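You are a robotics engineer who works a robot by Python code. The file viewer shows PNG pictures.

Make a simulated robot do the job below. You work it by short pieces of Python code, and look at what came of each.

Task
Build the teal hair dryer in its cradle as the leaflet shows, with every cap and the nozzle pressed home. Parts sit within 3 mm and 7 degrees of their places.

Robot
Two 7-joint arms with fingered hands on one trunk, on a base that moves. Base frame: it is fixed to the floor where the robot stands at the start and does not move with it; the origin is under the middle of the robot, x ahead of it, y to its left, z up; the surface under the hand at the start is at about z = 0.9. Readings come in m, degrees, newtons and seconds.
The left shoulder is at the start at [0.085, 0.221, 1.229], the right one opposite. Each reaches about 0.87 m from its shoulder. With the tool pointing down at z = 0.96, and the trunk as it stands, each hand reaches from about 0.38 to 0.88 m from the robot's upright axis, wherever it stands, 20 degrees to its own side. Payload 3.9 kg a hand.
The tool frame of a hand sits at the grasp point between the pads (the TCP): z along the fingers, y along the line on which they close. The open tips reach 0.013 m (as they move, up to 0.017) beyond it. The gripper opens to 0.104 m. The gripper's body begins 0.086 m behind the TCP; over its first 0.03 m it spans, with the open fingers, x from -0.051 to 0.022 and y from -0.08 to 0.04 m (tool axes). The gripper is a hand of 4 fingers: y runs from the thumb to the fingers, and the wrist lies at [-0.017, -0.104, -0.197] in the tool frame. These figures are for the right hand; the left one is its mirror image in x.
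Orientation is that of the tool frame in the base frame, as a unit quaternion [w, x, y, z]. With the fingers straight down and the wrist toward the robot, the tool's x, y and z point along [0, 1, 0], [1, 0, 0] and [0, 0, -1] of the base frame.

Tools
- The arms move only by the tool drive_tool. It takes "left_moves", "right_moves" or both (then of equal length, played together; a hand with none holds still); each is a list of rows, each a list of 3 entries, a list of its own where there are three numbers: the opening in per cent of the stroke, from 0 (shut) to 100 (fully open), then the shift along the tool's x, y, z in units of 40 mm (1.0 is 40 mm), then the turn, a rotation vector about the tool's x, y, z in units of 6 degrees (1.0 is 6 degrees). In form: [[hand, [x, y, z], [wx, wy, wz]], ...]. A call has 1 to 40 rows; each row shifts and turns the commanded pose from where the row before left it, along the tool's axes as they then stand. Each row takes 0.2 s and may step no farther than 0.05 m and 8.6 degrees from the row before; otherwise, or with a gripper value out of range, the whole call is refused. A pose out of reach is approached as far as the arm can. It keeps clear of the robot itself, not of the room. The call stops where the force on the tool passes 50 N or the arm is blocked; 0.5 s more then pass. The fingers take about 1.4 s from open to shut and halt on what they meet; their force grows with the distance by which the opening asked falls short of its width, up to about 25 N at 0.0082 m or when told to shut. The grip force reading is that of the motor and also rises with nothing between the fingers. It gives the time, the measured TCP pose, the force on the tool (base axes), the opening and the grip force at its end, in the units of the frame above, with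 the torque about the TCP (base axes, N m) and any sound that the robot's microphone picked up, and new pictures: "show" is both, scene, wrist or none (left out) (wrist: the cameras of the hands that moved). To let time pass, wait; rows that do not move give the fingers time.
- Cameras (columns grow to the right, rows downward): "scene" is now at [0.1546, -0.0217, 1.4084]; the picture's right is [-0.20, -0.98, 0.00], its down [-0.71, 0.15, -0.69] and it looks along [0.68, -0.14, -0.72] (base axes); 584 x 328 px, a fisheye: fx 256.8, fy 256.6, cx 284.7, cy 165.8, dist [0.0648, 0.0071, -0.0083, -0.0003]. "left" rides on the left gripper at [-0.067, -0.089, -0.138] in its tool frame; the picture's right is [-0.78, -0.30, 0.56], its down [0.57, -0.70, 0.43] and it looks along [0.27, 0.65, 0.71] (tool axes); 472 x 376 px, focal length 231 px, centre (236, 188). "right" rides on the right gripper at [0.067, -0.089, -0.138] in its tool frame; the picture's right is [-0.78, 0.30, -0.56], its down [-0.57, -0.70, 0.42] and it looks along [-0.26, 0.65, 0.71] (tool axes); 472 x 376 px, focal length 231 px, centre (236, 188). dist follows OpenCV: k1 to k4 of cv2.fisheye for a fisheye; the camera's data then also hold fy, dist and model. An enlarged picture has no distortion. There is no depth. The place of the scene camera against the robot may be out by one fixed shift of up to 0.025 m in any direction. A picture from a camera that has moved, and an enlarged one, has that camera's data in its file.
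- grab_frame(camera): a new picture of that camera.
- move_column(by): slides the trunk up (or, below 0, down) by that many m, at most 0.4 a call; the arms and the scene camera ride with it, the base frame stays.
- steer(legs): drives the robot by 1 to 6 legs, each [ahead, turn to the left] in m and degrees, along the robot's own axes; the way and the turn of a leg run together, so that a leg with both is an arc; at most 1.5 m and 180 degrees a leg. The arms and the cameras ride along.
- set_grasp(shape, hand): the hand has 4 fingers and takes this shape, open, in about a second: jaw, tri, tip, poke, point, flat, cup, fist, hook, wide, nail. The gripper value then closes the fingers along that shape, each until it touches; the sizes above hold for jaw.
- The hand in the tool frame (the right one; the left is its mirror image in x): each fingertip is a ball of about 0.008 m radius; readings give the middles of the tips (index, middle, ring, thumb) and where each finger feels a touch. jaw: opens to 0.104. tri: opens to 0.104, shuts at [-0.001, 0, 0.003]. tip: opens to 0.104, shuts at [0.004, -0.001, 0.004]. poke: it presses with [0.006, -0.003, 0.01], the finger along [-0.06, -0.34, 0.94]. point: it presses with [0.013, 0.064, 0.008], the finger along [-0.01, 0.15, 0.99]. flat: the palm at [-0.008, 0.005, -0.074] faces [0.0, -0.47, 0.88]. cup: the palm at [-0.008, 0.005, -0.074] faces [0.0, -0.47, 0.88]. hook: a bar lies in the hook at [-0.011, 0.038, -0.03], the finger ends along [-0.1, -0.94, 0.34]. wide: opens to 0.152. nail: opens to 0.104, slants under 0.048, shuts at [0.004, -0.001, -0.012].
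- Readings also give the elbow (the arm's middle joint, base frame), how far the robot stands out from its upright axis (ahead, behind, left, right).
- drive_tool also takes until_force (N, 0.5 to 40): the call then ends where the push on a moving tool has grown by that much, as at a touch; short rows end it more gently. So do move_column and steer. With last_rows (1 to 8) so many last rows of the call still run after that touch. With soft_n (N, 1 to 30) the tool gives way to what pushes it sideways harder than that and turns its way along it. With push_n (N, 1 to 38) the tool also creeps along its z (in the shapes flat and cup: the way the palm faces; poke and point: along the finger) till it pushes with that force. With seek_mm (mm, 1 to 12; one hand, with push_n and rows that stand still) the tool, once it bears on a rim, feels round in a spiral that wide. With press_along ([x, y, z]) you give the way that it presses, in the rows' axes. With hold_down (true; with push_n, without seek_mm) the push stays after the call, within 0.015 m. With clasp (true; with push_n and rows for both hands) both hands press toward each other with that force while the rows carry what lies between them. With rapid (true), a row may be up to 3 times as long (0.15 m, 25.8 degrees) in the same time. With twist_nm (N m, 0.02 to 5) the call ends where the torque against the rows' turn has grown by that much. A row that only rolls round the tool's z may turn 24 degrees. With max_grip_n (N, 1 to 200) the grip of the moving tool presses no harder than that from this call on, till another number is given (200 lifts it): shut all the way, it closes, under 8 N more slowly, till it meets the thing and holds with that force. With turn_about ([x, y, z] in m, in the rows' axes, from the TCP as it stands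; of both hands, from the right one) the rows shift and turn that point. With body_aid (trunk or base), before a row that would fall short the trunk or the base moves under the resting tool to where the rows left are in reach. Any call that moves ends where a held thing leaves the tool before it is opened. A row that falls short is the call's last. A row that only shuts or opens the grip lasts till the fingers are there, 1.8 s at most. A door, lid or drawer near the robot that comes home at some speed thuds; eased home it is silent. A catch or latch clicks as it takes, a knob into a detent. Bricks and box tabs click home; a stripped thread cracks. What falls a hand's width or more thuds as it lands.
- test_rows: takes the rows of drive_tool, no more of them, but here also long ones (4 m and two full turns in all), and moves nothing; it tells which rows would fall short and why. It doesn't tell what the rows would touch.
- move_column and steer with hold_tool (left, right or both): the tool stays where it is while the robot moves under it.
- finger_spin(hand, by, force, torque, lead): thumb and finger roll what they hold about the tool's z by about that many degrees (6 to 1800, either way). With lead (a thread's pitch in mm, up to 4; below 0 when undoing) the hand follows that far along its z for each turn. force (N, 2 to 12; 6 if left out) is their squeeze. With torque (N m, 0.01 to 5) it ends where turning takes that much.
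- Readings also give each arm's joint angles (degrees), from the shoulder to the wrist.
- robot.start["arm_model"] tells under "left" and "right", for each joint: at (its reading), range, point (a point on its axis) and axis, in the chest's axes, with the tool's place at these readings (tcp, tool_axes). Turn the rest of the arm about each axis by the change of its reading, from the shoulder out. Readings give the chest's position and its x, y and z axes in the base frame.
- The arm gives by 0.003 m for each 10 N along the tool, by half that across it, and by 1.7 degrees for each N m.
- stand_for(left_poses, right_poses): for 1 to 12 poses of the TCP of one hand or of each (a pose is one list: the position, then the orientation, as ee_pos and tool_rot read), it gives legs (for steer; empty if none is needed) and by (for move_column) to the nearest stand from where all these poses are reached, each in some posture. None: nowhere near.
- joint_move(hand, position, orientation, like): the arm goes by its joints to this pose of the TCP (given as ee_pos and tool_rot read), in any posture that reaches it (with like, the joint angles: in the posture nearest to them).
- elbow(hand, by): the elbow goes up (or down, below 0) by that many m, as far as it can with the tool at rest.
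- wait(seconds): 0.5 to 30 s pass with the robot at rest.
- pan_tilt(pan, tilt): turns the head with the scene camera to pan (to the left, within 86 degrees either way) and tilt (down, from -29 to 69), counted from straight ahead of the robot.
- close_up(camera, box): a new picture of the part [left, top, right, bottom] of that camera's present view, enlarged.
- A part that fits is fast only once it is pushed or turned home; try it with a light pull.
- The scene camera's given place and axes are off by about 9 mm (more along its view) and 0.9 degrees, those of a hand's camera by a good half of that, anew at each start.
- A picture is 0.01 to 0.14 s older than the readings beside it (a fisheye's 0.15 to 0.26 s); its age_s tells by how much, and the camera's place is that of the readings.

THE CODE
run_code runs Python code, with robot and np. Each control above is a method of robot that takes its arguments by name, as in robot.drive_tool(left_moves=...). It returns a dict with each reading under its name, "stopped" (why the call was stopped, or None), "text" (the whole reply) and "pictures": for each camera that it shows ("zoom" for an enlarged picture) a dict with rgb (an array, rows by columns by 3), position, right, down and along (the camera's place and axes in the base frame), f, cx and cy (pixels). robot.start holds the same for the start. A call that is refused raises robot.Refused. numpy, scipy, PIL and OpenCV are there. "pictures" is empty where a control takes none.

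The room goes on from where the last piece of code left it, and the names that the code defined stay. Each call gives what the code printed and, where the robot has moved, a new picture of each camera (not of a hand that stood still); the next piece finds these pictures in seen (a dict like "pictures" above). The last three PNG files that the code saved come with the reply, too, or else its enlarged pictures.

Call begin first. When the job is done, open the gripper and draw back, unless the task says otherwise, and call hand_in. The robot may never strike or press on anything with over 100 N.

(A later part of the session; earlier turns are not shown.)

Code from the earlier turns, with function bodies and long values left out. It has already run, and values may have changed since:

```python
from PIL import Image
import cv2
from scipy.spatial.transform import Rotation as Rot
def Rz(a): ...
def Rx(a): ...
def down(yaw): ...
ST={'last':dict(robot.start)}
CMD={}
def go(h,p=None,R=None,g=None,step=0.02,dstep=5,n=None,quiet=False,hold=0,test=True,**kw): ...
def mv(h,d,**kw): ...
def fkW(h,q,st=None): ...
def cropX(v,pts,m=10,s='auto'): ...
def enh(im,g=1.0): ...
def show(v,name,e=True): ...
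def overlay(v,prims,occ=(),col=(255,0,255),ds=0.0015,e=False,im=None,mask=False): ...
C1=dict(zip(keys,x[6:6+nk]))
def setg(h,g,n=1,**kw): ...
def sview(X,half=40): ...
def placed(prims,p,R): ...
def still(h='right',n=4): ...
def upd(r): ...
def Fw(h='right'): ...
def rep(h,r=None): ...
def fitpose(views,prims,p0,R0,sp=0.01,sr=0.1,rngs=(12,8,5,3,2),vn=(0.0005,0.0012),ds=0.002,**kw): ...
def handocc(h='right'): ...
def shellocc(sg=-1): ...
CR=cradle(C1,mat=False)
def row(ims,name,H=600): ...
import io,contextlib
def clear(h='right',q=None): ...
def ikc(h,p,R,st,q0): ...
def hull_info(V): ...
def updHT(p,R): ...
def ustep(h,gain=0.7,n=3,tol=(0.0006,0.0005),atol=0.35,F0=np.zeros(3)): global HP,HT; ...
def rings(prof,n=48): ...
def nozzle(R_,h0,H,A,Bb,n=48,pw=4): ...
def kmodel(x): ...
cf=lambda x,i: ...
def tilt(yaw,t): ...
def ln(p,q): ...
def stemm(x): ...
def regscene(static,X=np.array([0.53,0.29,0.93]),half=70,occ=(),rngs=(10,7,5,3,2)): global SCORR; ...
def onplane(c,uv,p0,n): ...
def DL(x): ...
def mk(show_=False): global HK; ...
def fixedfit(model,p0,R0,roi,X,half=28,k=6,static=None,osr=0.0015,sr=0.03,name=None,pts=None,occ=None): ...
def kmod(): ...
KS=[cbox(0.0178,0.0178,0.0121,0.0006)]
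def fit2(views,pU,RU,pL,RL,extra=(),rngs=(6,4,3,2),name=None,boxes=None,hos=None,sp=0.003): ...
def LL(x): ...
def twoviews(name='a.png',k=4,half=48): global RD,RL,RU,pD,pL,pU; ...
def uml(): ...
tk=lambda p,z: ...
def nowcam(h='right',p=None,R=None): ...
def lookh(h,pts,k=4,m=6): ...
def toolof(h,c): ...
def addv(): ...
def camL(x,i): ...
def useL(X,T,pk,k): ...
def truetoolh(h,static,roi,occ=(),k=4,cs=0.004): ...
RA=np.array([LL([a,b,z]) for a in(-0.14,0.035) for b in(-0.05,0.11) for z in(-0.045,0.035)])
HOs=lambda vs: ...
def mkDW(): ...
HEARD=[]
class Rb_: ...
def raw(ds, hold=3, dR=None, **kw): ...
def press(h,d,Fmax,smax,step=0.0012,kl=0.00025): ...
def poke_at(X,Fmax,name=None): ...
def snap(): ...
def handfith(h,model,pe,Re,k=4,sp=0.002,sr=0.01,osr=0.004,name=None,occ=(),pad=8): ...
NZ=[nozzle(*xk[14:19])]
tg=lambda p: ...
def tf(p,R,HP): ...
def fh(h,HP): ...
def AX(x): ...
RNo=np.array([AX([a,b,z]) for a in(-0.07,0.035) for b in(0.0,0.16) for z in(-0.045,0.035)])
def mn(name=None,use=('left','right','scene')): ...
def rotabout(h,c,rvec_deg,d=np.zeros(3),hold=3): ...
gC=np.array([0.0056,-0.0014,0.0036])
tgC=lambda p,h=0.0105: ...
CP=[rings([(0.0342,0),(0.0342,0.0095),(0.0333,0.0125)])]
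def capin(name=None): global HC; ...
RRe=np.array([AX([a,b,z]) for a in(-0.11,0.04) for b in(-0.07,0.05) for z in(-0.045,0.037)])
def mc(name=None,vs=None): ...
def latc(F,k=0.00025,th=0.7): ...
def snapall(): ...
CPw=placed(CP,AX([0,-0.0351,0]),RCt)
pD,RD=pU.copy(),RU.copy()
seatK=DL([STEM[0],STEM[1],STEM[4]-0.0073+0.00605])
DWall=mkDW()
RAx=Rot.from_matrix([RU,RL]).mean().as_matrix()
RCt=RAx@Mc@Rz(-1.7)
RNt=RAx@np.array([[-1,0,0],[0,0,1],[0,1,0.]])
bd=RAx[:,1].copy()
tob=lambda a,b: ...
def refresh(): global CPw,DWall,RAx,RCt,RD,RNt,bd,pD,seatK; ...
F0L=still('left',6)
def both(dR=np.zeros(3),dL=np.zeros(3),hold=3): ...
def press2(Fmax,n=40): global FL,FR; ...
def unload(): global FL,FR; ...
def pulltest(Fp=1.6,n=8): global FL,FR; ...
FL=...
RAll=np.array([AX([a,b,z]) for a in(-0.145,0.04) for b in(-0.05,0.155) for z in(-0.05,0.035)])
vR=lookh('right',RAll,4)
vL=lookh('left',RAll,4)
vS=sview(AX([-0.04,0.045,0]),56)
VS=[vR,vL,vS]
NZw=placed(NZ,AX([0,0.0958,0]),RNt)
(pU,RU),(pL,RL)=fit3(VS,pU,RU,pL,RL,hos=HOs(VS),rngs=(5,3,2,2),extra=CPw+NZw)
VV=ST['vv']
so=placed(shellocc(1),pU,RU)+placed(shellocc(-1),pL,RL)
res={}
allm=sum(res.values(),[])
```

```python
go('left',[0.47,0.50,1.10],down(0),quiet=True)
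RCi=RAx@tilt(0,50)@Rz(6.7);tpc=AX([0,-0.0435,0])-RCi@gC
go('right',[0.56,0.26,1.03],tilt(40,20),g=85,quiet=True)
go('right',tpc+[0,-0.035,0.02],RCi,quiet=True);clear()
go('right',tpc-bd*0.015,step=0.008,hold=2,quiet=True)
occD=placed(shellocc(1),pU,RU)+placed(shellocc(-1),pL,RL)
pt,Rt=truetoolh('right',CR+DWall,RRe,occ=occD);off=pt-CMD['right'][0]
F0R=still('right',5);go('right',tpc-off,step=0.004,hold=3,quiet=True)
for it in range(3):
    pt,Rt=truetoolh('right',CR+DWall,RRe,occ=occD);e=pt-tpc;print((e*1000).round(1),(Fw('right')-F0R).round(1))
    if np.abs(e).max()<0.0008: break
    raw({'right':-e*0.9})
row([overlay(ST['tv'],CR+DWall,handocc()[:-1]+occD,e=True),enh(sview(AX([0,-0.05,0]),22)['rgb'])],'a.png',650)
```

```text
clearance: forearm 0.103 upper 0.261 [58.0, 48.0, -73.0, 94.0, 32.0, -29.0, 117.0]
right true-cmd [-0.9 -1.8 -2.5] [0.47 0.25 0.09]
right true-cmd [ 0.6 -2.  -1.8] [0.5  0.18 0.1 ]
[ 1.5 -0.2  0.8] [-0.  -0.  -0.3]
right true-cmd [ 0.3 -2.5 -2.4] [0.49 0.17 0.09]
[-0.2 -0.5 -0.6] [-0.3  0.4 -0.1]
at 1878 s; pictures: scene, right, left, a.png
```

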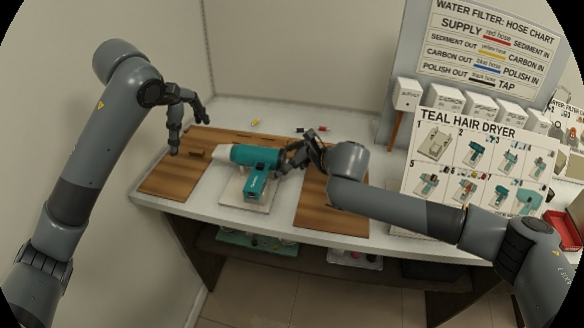

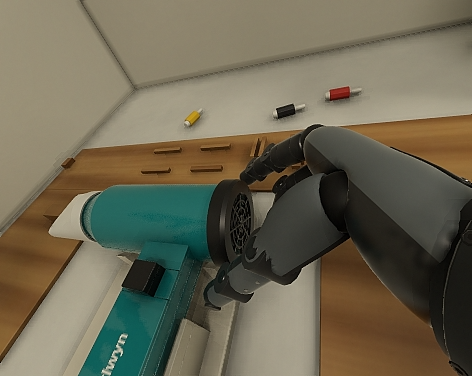

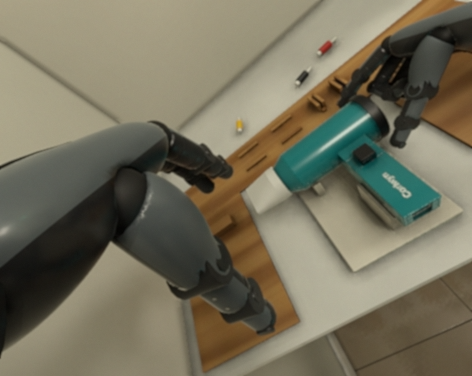

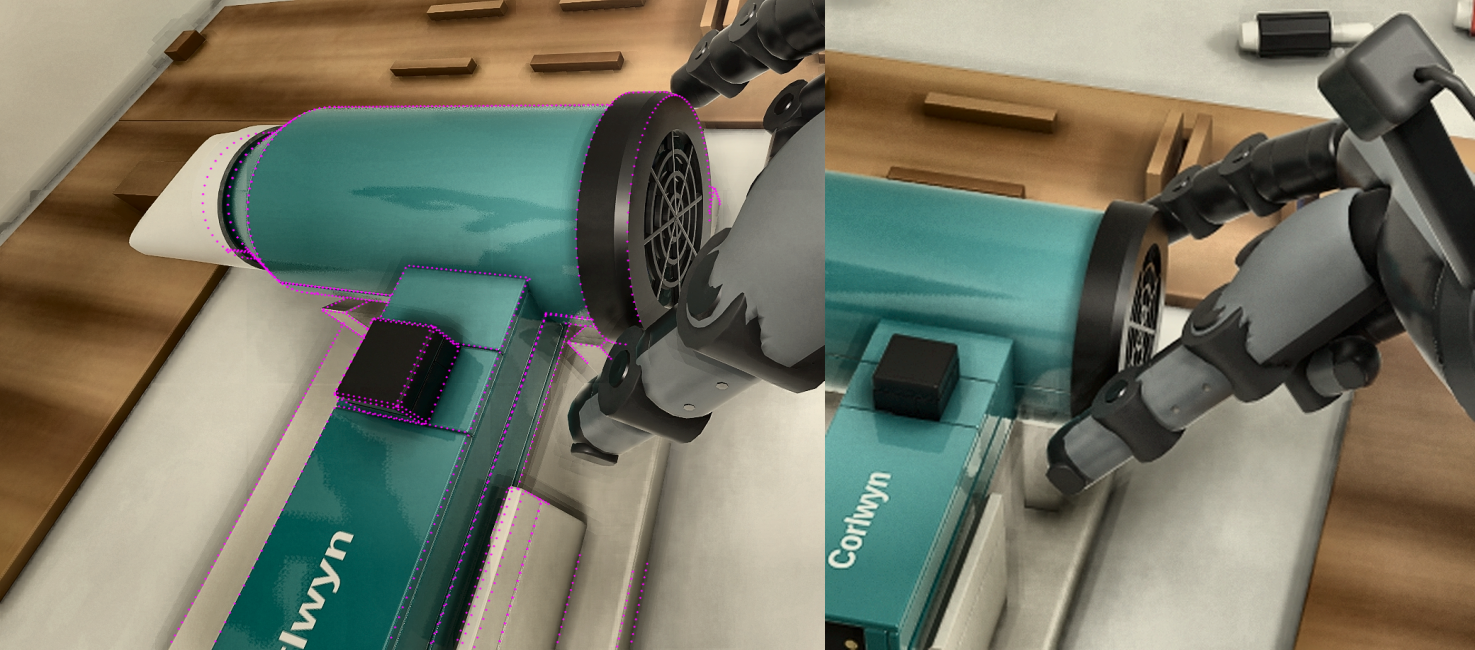

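```python
setg('right',70,max_grip_n=4);still();setg('right',0,max_grip_n=4);FR=RAx.T@(still('right',6)-F0R);print(FR.round(1),ST['last']['right_width'],ST['last'].get('right_touch'))
imA=snapall();n=0
for i in range(7):
    raw({'right':-bd*0.0004+latc(FR,0.0003,0.5)},hold=5);n+=1;FR=RAx.T@(Fw('right')-F0R);print(FR.round(1))
    if FR[1]>1.4: break
upd(robot.wait(seconds=8));FR=RAx.T@(Fw('right')-F0R);print('held',FR.round(1));imB=snapall()
for i in range(6):
    raw({'right':bd*0.0005+latc(FR,0.0003,0.5)},hold=4);FR=RAx.T@(Fw('right')-F0R);print(FR.round(1))
    if FR[1]<-0.4: break
setg('right',70,max_grip_n=4);setg('right',85);still();rep('right')
row([imA,imB],'a.png',700)
```

```text
[-0.3  0.5 -0.2] 0.0662 [[0.0103, 0.0318, 0.004], None, None, [0.0021, -0.0359, 0.0011]]
[-0.5  0.3 -0.4]
[-0.1  0.4 -0.4]
[-0.2  0.3 -0.2]
[-0.1  0.2 -0.2]
[-0.2  0.3 -1.7]
[-0.2  1.3 -1.9]
[-0.2  1.2 -1.9]
held [-0.4  1.1 -1.7]
[ 0.1  0.4 -0.3]
[ 0.1 -0.9  0.3]
right p [0.5923 0.3215 0.9492] err [-1.   1.6 -1.2] F [0.1 0.2 0.1] w 0.0886 gf 0.0 elb [ 0.3  -0.13  1.12] leaf 0.25
at 1906 s; pictures: scene, a.png
```

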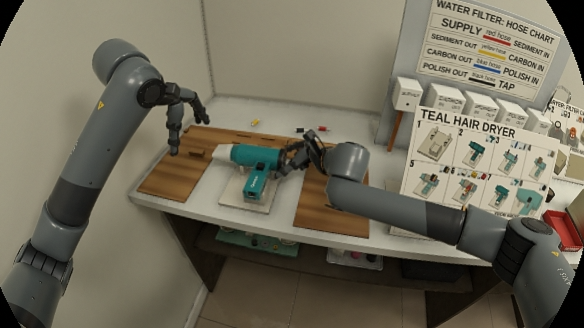

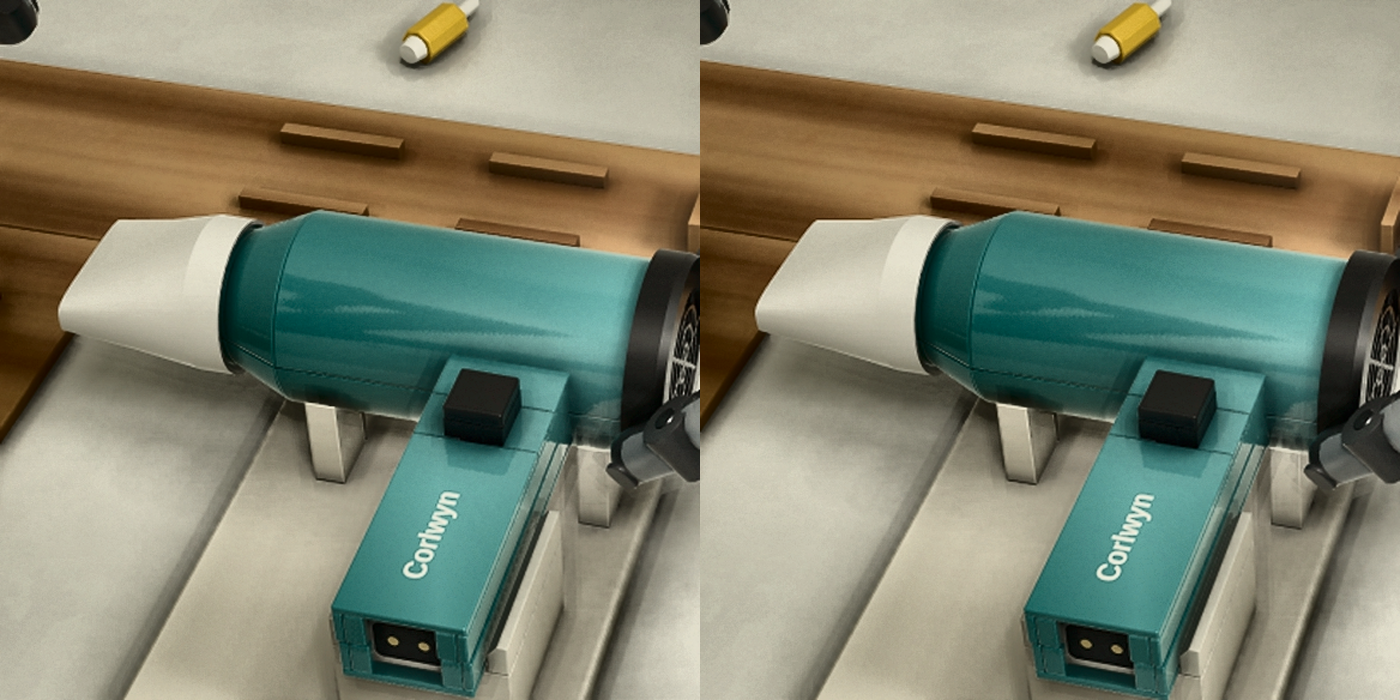

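```python
setg('right',70,max_grip_n=5);still();setg('right',0,max_grip_n=5);FR=RAx.T@(still('right',6)-F0R);print(FR.round(1),ST['last']['right_width'])
for i in range(16):
    lat=np.hypot(FR[0],FR[2]);s=0.0004 if (FR[1]<1.8 and lat<0.9) else 0
    if FR[1]>1.8 and lat<0.6: break
    raw({'right':-bd*s+latc(FR,0.0003,0.35)},hold=5);FR=RAx.T@(Fw('right')-F0R);print(FR.round(1))
    if FR[1]>3.2: break
upd(robot.wait(seconds=6));FR=RAx.T@(Fw('right')-F0R);print('held',FR.round(1));show(sview(AX([-0.02,0.04,0]),52),'a.png')
```

```text
[-0.4  0.7 -0.1] 0.0658
[-0.6  1.2 -0.1]
[-0.9  1.7 -0.4]
[-0.2  1.8 -0.5]
held [-0.3  1.6 -0.3]
at 1922 s; pictures: scene, right, a.png
```

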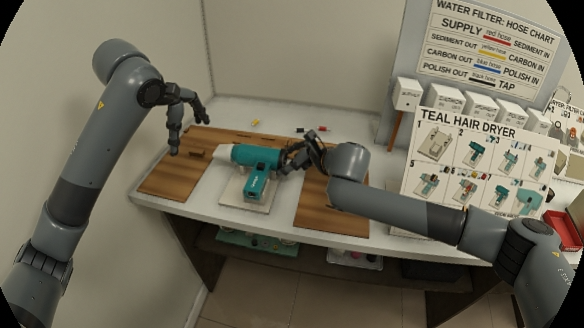

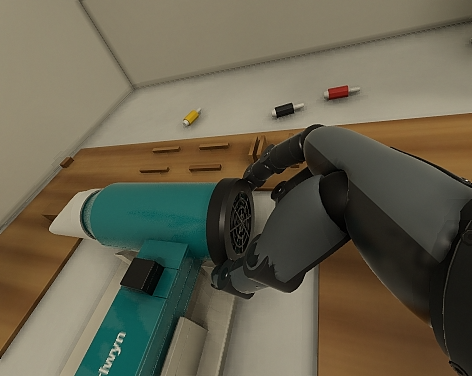

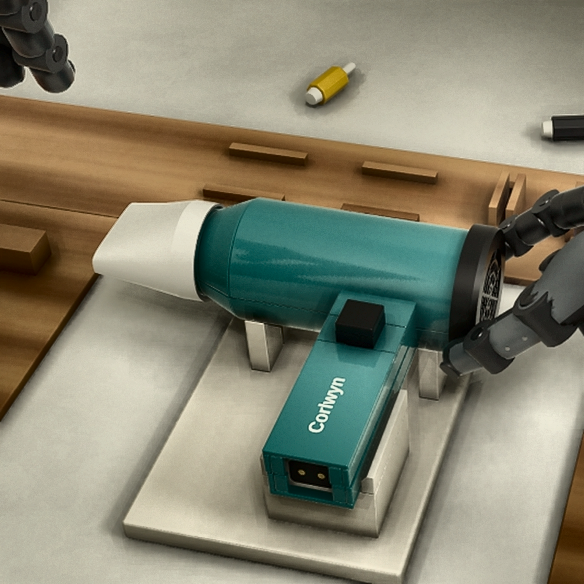

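```python
def meas_d():
    global pU,RU,pL,RL
    vs=[lookh('right',RRe,4),sview(AX([-0.04,0.045,0]),56)]
    with contextlib.redirect_stdout(io.StringIO()):
        (pU,RU),(pL,RL)=fit3(vs,pU,RU,pL,RL,hos=HOs(vs),rngs=(5,3,2),extra=CPw+placed(NZ,AX([0,0.0958,0]),RNt))
    refresh();p0=np.array([C1['u'],C1['v'],0.9525]);R0=Rz(np.degrees(C1['yaw']));o=R0.T@(AX([0,0,0])-p0);print('dryer',(o*1000).round(2),Rot.from_matrix(R0.T@RAx).as_euler('xyz',degrees=True).round(2));return o
for i in range(10):
    raw({'right':bd*0.0006+latc(FR,0.0003,0.5)},hold=4);FR=RAx.T@(Fw('right')-F0R);print(FR.round(1))
    if FR[1]<-0.5:
        o=meas_d()
        if o[1]>-0.0005 or FR[1]<-3.5: break
raw({'right':-bd*0.0005},hold=3)
setg('right',70,max_grip_n=4);setg('right',88);still();rep('right')
mv('right',-bd*0.025+[0,0,0.012],step=0.005,quiet=True,hold=2);o=meas_d()
```

```text
[ 0.6  0.8 -0.3]
[ 0.2  0.1 -0.4]
[ 0.2 -0.9  0.2]
dryer [-0.48 -0.58  0.83] [0.48 0.71 0.08]
[-0.1 -0.6  0.2]
dryer [-0.2   0.16  0.84] [0.36 0.62 0.25]
right p [0.5936 0.3211 0.9488] err [ 0.7  0.1 -1.5] F [-0.1  0.1 -0.2] w 0.0926 gf 0.1 elb [ 0.3  -0.12  1.12] leaf 0.25  
dryer [0.01 0.33 0.46] [0.43 0.55 0.22]
at 1932 s; pictures: scene, right, 4468_zoom.png, 4469_zoom.png, 4471_zoom.png
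```

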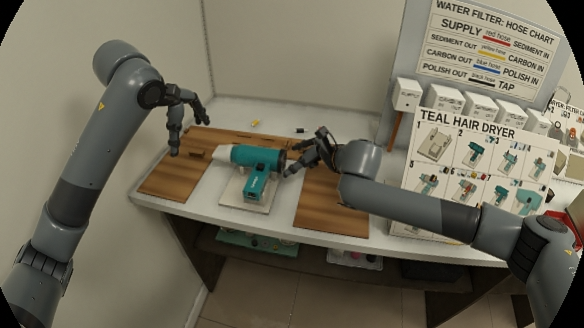

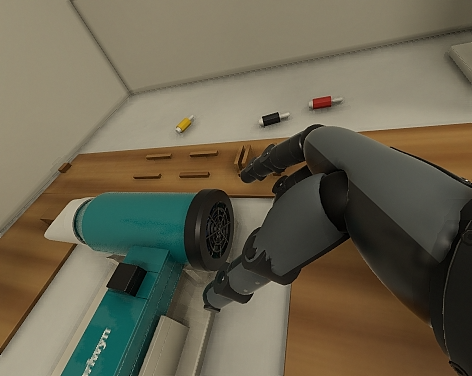

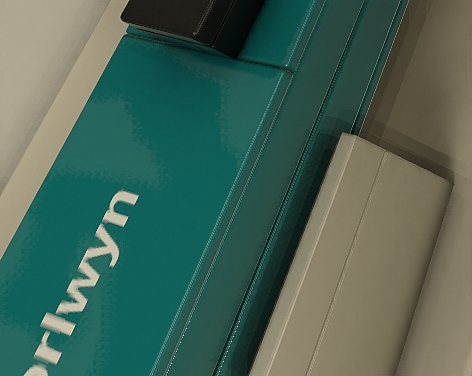

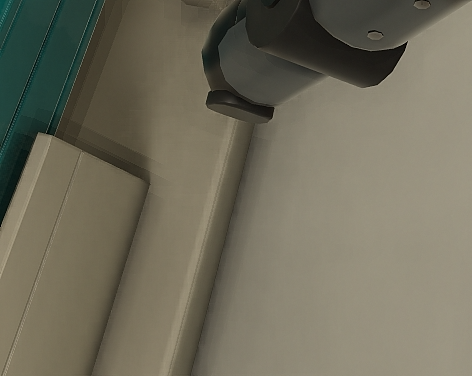

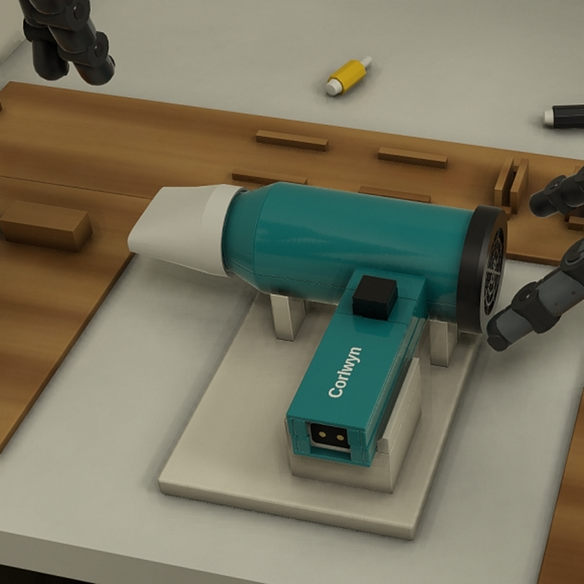

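```python
go('right',[0.55,0.24,1.05],tilt(40,20),g=100,quiet=True);clear()
go('right',[0.44,0.14,1.11],down(70),quiet=True);clear()
go('left',[0.38,0.50,1.12],down(0),g=100,quiet=True)
upd(robot.wait(seconds=20));rep('left');rep('right')
vR=lookh('right',RAll,5);vL=lookh('left',RAll,5);vS=sview(AX([-0.04,0.045,0]),56);VS=[vR,vL,vS]
(pU,RU),(pL,RL)=fit3(VS,pU,RU,pL,RL,hos=HOs(VS),rngs=(5,3,2,2),extra=CPw+placed(NZ,AX([0,0.0958,0]),RNt));refresh();VV=ST['vv']
so=placed(shellocc(1),pU,RU)+placed(shellocc(-1),pL,RL)
for nm,mod,p0,R0,sr in(('nozzle',NZ,AX([0,0.0958,0]),RNt,0.05),('cap',CP,AX([0,-0.0351,0]),RCt,[0.05,0.003,0.05]),('knob',KS,seatK,RD,0.04)):
    SIL={0} if nm!='cap' else set()
    with contextlib.redirect_stdout(io.StringIO()):
        p,R,vv=fitpose(VV,mod,p0,R0,sp=0.003,sr=sr,vn=(0.0002,0.0004),rngs=(5,3,2),ds=0.0015,occ=so+handocc('left')[:-2]+handocc('right')[:-2])
    print(nm,'off (a,b,z) mm',(RAx.T@(p-p0)*1000).round(2),'rot deg',np.degrees(Rot.from_matrix(RAx.T@R@R0.T@RAx).as_rotvec()).round(1))
SIL=set();print(HEARD)
row([enh(v['rgb']) for v in VS],'a.png',520)
s=robot.grab_frame(camera='scene')['pictures']['scene']['rgb'];s0=robot.start['pictures']['scene']['rgb']
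Image.fromarray(cv2.resize(np.concatenate([s0,s],0),None,fx=2,fy=2,interpolation=cv2.INTER_CUBIC)).save('b.png')
```

```text
clearance: forearm 0.130 upper 0.336 [92.0, 60.0, -90.0, 100.0, 100.0, -35.0, 33.0]
 clearance: forearm 0.209 upper 0.430 [97.0, 86.0, -84.0, 127.0, 109.0, -46.0, -1.0]
left p [0.378  0.5019 1.1163] err [-2.   1.9 -3.7] F [ 0.   0.  -0.1] w 0.1036 gf 0.0 elb [0.04 0.63 1.07] leaf 0.74  
right p [0.4403 0.1387 1.1105] err [ 0.3 -1.3  0.5] F [-0.1  0.1  0. ] w 0.0969 gf 0.1 elb [ 0.22 -0.25  1.34] leaf 0.43  
[(0, 0, 663, 0.47), (0, 1, 284, 0.19), (0, 2, 91, 0.47), (1, 0, 600, 0.62), (1, 1, 432, 0.39), (1, 2, 160, 0.76), (2, 0, 684, 0.58), (2, 1, 400, 0.34), (2, 2, 160, 0.45)]
U [-0.32 -0.8   0.22] [ 0.39 -0.04 -0.6 ]
L [ 0.8  -0.2   0.22] [ 0.39 -0.05  0.15]
U-L at rear,nose,handle end [array([-1.7, -0.6, -0. ]), array([ 0.3, -0.6, -0. ]), array([-1.1,  1.2, -0. ])]
nozzle off (a,b,z) mm [-0.6  -0.22 -0.36] rot deg [0.3 0.5 0.3]
cap off (a,b,z) mm [-0.53 -0.75  0.18] rot deg [ 0.  -0.   0.1]
knob off (a,b,z) mm [ 0.06 -0.04 -0.35] rot deg [-0.1 -0.5 -1.1]
[]
at 1972 s; pictures: scene, right, left, a.png, b.png
```

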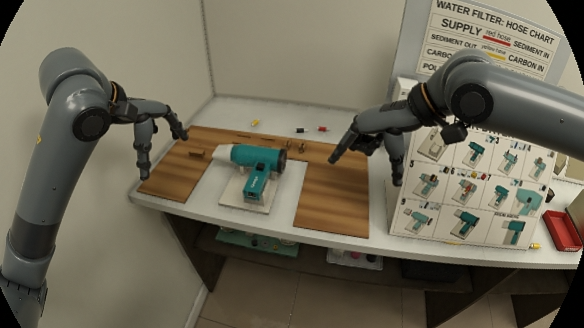

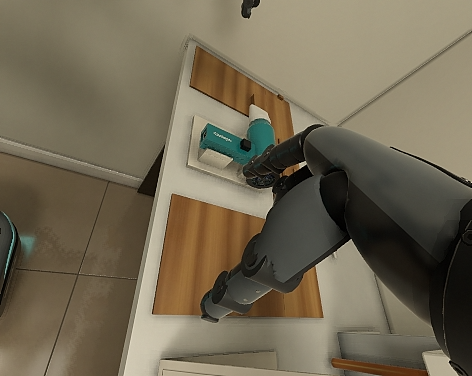

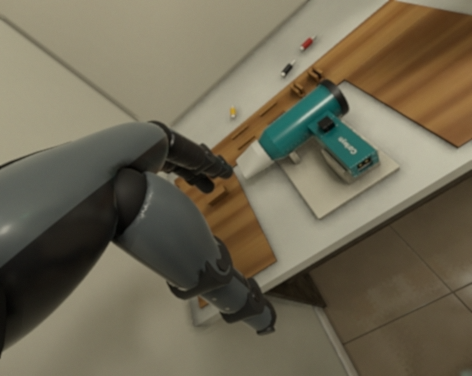

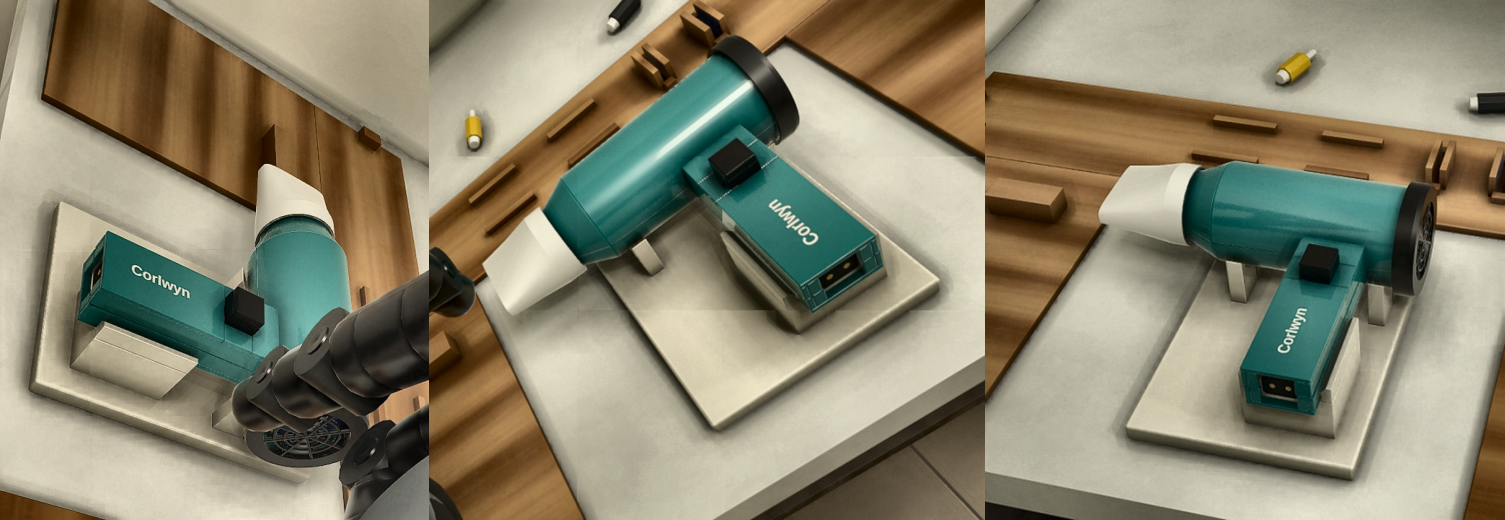

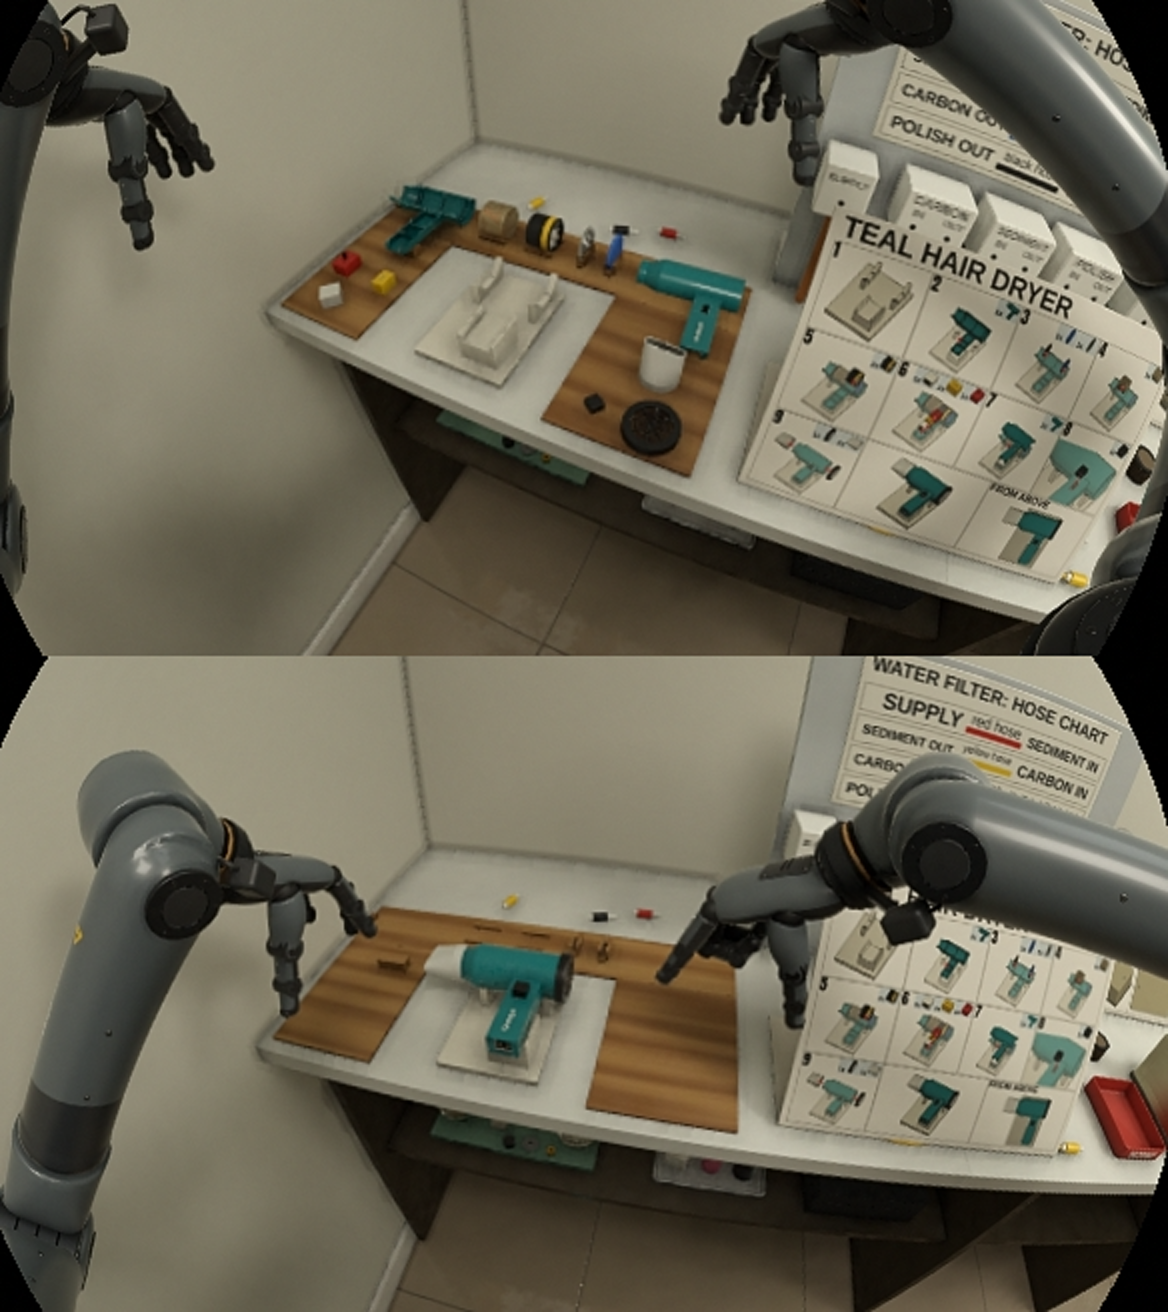

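Request:
hand_in()

```text
Handed in.
```

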